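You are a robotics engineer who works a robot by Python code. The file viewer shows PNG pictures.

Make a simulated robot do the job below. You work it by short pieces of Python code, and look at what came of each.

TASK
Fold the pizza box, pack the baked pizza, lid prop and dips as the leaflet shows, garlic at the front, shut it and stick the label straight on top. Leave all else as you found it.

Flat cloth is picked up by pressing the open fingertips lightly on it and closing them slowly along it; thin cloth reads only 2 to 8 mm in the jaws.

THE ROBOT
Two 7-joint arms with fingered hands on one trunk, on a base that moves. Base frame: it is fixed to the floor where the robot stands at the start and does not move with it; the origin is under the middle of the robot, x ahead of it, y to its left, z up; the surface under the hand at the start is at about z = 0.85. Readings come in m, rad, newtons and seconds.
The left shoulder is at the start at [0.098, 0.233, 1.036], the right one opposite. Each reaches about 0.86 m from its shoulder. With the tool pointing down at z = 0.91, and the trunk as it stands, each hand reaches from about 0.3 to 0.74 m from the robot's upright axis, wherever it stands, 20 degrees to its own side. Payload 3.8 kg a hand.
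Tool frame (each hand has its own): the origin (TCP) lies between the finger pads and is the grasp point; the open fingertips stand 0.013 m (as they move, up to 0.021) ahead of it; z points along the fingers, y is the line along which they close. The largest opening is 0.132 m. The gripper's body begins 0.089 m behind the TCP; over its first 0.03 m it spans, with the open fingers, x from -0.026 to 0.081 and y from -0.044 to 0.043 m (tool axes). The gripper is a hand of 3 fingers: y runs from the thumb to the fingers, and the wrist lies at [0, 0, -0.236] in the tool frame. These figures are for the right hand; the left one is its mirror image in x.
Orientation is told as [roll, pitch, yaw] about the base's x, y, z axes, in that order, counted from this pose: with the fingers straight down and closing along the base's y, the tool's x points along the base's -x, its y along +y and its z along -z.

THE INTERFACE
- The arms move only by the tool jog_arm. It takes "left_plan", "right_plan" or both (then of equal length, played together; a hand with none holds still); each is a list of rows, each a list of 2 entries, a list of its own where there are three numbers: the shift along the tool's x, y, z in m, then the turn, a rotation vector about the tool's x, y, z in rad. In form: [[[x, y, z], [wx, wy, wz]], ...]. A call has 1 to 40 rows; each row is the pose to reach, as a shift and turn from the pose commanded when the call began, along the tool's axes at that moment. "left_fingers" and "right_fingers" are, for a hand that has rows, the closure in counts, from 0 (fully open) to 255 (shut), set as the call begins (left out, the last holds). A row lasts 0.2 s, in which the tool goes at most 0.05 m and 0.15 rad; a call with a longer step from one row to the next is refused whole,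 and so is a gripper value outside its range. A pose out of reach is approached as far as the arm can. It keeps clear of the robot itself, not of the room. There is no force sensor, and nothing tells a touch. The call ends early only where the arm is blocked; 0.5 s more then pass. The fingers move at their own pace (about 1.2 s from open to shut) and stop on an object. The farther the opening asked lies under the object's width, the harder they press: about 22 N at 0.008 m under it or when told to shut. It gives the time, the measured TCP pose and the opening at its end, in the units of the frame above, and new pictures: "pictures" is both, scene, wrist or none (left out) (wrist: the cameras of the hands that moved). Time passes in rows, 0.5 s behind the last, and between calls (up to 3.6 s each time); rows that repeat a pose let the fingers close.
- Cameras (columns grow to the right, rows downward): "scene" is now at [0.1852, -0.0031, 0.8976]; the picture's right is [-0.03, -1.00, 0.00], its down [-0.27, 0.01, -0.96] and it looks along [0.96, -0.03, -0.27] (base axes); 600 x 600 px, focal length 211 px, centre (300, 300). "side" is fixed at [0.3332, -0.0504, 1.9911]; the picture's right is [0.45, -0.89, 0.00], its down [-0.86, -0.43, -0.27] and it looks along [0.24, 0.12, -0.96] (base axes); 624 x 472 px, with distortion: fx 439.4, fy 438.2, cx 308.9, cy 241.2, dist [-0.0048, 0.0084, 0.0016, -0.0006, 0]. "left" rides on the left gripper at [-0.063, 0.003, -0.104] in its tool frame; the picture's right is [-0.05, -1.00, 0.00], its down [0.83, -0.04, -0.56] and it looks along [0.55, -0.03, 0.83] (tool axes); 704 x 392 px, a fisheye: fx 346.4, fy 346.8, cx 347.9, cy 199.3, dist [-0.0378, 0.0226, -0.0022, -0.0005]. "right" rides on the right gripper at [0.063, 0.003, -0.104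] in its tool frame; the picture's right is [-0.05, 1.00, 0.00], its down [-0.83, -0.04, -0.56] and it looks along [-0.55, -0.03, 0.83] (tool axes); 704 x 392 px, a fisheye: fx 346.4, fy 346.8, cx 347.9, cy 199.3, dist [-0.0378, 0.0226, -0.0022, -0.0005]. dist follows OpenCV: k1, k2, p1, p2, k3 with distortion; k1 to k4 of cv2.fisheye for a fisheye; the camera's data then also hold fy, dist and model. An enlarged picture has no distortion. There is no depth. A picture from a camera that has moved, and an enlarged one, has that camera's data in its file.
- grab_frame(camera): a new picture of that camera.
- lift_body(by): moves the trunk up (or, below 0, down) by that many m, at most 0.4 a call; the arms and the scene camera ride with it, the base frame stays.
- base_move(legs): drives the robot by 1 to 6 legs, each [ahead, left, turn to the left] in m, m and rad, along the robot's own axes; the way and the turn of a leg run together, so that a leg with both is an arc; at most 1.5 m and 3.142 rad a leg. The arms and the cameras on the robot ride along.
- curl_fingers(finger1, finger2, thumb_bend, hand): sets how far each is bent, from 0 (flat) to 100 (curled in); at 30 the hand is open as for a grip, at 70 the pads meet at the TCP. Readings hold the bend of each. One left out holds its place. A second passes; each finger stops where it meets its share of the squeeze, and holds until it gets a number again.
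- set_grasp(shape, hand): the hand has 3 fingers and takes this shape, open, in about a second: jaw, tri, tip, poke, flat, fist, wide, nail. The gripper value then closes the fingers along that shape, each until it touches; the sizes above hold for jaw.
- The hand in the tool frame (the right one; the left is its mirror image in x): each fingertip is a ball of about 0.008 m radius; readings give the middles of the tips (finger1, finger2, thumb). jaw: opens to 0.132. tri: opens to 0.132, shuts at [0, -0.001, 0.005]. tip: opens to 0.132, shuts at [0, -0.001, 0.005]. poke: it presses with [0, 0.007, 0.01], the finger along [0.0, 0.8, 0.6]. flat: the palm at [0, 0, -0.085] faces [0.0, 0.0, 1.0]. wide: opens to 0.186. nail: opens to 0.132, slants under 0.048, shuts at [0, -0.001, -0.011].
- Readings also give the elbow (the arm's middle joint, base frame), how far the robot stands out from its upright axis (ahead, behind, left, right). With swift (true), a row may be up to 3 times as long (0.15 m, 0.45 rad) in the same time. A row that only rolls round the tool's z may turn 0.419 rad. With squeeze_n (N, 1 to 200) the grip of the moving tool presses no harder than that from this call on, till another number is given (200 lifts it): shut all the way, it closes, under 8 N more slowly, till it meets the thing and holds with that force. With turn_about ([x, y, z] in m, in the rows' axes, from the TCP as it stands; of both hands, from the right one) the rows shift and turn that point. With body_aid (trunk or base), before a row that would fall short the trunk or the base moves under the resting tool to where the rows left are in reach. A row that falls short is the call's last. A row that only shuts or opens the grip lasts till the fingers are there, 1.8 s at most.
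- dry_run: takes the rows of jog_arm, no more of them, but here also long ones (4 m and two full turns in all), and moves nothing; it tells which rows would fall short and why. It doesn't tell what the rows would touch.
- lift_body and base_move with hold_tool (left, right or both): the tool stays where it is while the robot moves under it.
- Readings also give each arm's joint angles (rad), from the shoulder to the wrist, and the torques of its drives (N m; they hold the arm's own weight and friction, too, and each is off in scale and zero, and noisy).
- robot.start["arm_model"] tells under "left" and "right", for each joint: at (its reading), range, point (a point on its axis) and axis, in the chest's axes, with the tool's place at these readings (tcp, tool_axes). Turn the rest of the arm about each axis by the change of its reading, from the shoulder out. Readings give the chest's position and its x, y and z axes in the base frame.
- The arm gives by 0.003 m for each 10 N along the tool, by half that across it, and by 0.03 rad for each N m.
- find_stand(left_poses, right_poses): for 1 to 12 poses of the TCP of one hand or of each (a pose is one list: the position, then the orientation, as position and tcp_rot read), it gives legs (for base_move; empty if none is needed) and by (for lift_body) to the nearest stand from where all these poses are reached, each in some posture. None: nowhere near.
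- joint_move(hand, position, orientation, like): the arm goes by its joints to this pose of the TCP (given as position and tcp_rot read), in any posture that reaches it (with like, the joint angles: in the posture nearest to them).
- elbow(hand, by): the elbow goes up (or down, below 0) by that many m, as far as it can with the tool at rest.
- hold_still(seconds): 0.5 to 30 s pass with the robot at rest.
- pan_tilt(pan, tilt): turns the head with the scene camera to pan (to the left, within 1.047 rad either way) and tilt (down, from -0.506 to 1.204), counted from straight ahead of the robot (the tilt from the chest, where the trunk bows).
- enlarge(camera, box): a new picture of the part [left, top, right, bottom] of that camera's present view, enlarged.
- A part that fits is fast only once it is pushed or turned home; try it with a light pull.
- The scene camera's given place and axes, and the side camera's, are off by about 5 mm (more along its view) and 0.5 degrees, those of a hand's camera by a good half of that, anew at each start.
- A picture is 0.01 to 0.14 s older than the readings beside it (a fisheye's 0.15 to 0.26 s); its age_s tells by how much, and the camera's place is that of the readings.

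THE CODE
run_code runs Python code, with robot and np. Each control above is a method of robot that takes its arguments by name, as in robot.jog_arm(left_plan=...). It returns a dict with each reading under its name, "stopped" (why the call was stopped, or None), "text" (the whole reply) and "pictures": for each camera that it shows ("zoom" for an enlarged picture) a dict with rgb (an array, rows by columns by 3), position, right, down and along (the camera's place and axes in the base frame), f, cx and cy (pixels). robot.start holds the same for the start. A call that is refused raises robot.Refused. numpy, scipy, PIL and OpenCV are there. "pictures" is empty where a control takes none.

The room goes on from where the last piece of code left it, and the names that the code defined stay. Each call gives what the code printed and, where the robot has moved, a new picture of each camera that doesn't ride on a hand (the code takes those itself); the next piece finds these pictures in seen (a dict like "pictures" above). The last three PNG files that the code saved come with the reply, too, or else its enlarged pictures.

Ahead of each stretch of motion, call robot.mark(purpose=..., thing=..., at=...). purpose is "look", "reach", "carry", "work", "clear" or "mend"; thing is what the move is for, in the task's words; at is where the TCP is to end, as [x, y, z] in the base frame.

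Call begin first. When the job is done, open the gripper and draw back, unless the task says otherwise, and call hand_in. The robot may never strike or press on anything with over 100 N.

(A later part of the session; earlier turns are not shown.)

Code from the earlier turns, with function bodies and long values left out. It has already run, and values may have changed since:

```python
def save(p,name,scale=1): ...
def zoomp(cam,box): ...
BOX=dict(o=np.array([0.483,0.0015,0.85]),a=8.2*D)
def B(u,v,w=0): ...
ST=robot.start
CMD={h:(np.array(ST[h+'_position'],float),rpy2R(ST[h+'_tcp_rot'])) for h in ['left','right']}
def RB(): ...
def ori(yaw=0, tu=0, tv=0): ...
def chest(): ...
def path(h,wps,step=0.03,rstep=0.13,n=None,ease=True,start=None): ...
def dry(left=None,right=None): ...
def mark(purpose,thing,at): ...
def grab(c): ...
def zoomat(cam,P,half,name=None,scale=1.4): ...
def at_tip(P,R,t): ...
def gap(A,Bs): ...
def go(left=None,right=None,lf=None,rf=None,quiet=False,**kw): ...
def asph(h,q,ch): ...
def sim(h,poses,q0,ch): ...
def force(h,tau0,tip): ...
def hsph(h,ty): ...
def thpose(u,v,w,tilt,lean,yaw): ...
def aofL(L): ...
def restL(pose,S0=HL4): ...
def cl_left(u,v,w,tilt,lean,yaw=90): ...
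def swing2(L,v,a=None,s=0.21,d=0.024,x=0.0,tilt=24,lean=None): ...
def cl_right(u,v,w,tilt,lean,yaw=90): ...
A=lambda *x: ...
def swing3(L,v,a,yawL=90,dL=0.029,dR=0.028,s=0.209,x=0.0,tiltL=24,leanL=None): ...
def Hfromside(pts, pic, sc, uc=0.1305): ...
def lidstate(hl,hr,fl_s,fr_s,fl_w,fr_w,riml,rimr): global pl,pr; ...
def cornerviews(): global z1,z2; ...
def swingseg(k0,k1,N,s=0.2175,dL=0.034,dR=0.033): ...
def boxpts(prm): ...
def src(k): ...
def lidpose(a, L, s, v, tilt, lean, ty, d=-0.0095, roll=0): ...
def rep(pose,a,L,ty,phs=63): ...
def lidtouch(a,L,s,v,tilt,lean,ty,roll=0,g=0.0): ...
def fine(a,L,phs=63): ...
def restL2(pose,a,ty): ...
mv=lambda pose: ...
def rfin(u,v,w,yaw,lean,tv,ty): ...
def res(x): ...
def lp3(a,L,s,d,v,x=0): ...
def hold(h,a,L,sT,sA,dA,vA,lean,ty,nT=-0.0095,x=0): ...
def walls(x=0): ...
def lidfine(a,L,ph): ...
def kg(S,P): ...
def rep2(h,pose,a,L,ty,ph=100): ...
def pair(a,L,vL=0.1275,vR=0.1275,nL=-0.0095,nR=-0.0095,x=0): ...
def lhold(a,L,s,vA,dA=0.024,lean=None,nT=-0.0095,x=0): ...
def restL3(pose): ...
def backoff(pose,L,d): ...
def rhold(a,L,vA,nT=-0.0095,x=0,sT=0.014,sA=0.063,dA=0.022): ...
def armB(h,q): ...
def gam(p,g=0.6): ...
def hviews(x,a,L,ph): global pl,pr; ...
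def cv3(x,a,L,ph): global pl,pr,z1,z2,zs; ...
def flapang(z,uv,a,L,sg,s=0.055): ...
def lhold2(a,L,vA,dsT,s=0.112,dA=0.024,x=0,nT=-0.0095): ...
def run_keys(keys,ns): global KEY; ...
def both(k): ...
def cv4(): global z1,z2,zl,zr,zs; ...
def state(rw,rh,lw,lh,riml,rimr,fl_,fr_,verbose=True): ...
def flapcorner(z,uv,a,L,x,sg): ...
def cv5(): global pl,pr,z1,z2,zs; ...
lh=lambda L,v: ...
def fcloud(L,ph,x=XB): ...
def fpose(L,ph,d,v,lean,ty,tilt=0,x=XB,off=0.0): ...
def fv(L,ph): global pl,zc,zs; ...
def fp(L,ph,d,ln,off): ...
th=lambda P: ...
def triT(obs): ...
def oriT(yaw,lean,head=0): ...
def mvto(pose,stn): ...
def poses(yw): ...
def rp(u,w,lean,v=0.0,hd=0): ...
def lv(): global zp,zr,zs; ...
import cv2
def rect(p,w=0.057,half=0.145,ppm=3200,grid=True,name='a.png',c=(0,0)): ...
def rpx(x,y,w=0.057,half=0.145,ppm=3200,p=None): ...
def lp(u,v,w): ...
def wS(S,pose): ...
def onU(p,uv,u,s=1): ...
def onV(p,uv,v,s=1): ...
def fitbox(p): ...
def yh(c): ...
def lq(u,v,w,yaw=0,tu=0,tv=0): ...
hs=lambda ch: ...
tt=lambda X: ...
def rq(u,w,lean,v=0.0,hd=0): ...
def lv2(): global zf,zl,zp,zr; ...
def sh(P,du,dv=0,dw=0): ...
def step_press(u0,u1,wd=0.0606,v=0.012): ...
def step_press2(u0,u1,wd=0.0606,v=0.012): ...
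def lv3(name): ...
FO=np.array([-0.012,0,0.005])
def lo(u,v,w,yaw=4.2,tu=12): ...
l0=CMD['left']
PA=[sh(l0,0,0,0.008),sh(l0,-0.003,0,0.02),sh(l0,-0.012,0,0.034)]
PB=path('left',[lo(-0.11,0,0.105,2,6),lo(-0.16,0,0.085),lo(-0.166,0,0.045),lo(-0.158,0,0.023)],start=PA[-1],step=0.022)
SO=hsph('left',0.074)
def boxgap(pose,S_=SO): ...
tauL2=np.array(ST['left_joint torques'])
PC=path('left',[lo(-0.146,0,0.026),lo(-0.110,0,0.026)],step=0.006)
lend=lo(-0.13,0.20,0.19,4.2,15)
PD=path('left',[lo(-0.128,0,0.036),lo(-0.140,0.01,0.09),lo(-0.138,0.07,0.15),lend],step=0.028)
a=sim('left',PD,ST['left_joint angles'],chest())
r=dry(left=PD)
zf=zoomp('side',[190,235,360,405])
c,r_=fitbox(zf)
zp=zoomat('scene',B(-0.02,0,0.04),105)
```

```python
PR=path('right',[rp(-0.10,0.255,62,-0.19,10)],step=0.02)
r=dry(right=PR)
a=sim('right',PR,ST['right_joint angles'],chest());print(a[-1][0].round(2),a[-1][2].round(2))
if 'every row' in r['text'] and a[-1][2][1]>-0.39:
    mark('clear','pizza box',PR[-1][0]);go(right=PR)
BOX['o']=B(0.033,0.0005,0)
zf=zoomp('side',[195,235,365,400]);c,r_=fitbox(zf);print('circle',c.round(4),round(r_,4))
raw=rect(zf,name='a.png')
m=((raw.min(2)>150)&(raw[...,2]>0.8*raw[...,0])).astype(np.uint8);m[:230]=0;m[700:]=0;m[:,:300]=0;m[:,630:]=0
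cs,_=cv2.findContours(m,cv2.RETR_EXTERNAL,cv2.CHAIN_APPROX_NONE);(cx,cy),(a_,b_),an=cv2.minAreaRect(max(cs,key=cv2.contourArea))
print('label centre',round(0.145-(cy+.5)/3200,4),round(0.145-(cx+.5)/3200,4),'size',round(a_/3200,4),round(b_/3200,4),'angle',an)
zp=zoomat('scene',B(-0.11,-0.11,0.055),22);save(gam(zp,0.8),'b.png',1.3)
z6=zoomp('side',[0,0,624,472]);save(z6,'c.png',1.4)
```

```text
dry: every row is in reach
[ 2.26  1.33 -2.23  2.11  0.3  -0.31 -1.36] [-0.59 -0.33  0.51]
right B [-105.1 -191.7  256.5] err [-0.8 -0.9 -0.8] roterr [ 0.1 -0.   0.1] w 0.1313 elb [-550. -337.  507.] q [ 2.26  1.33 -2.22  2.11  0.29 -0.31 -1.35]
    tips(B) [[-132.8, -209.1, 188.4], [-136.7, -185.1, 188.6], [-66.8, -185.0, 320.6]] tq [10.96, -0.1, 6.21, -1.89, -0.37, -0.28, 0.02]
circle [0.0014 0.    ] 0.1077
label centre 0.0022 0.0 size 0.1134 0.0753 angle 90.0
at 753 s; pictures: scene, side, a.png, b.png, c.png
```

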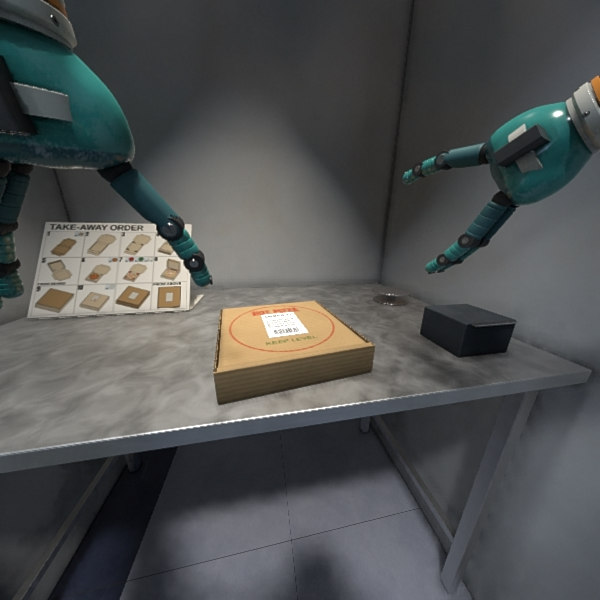

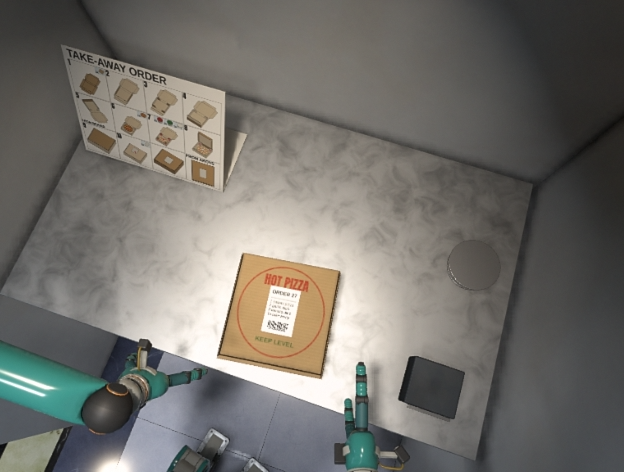

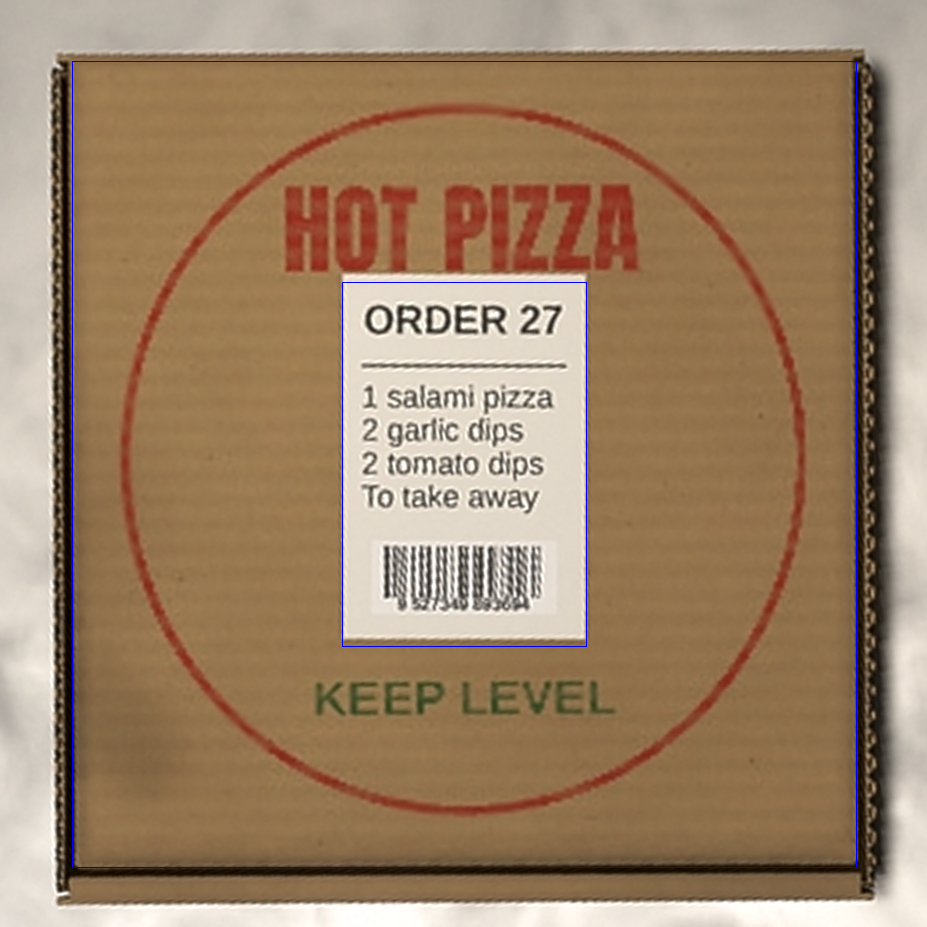

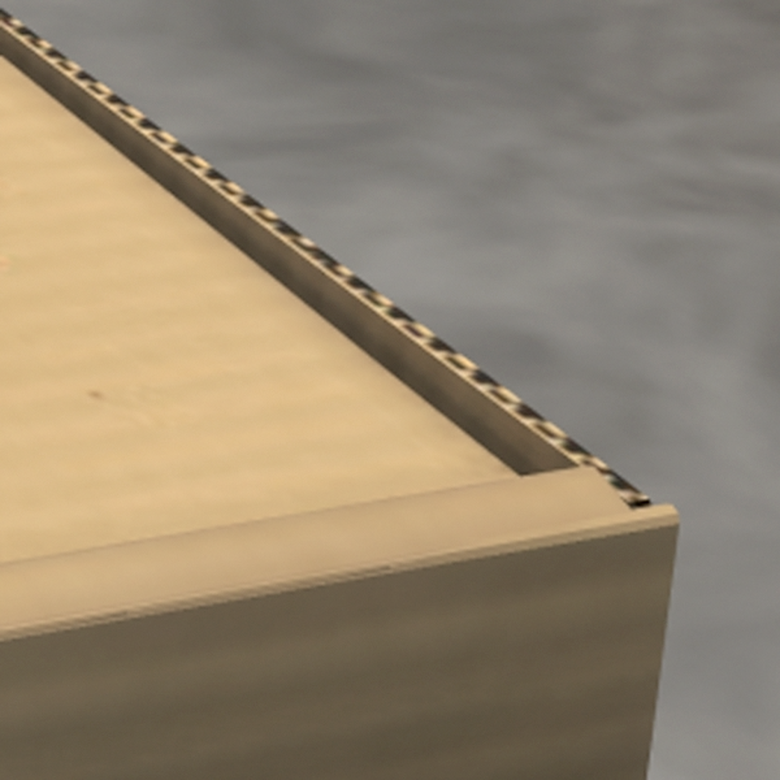

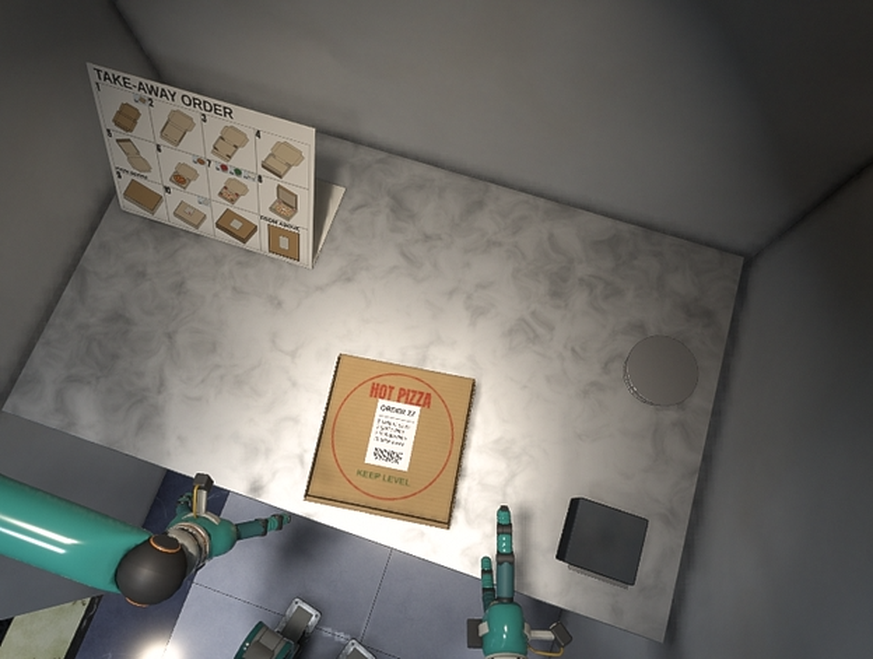

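Request:
hand_in()

```text
Handed in.
```

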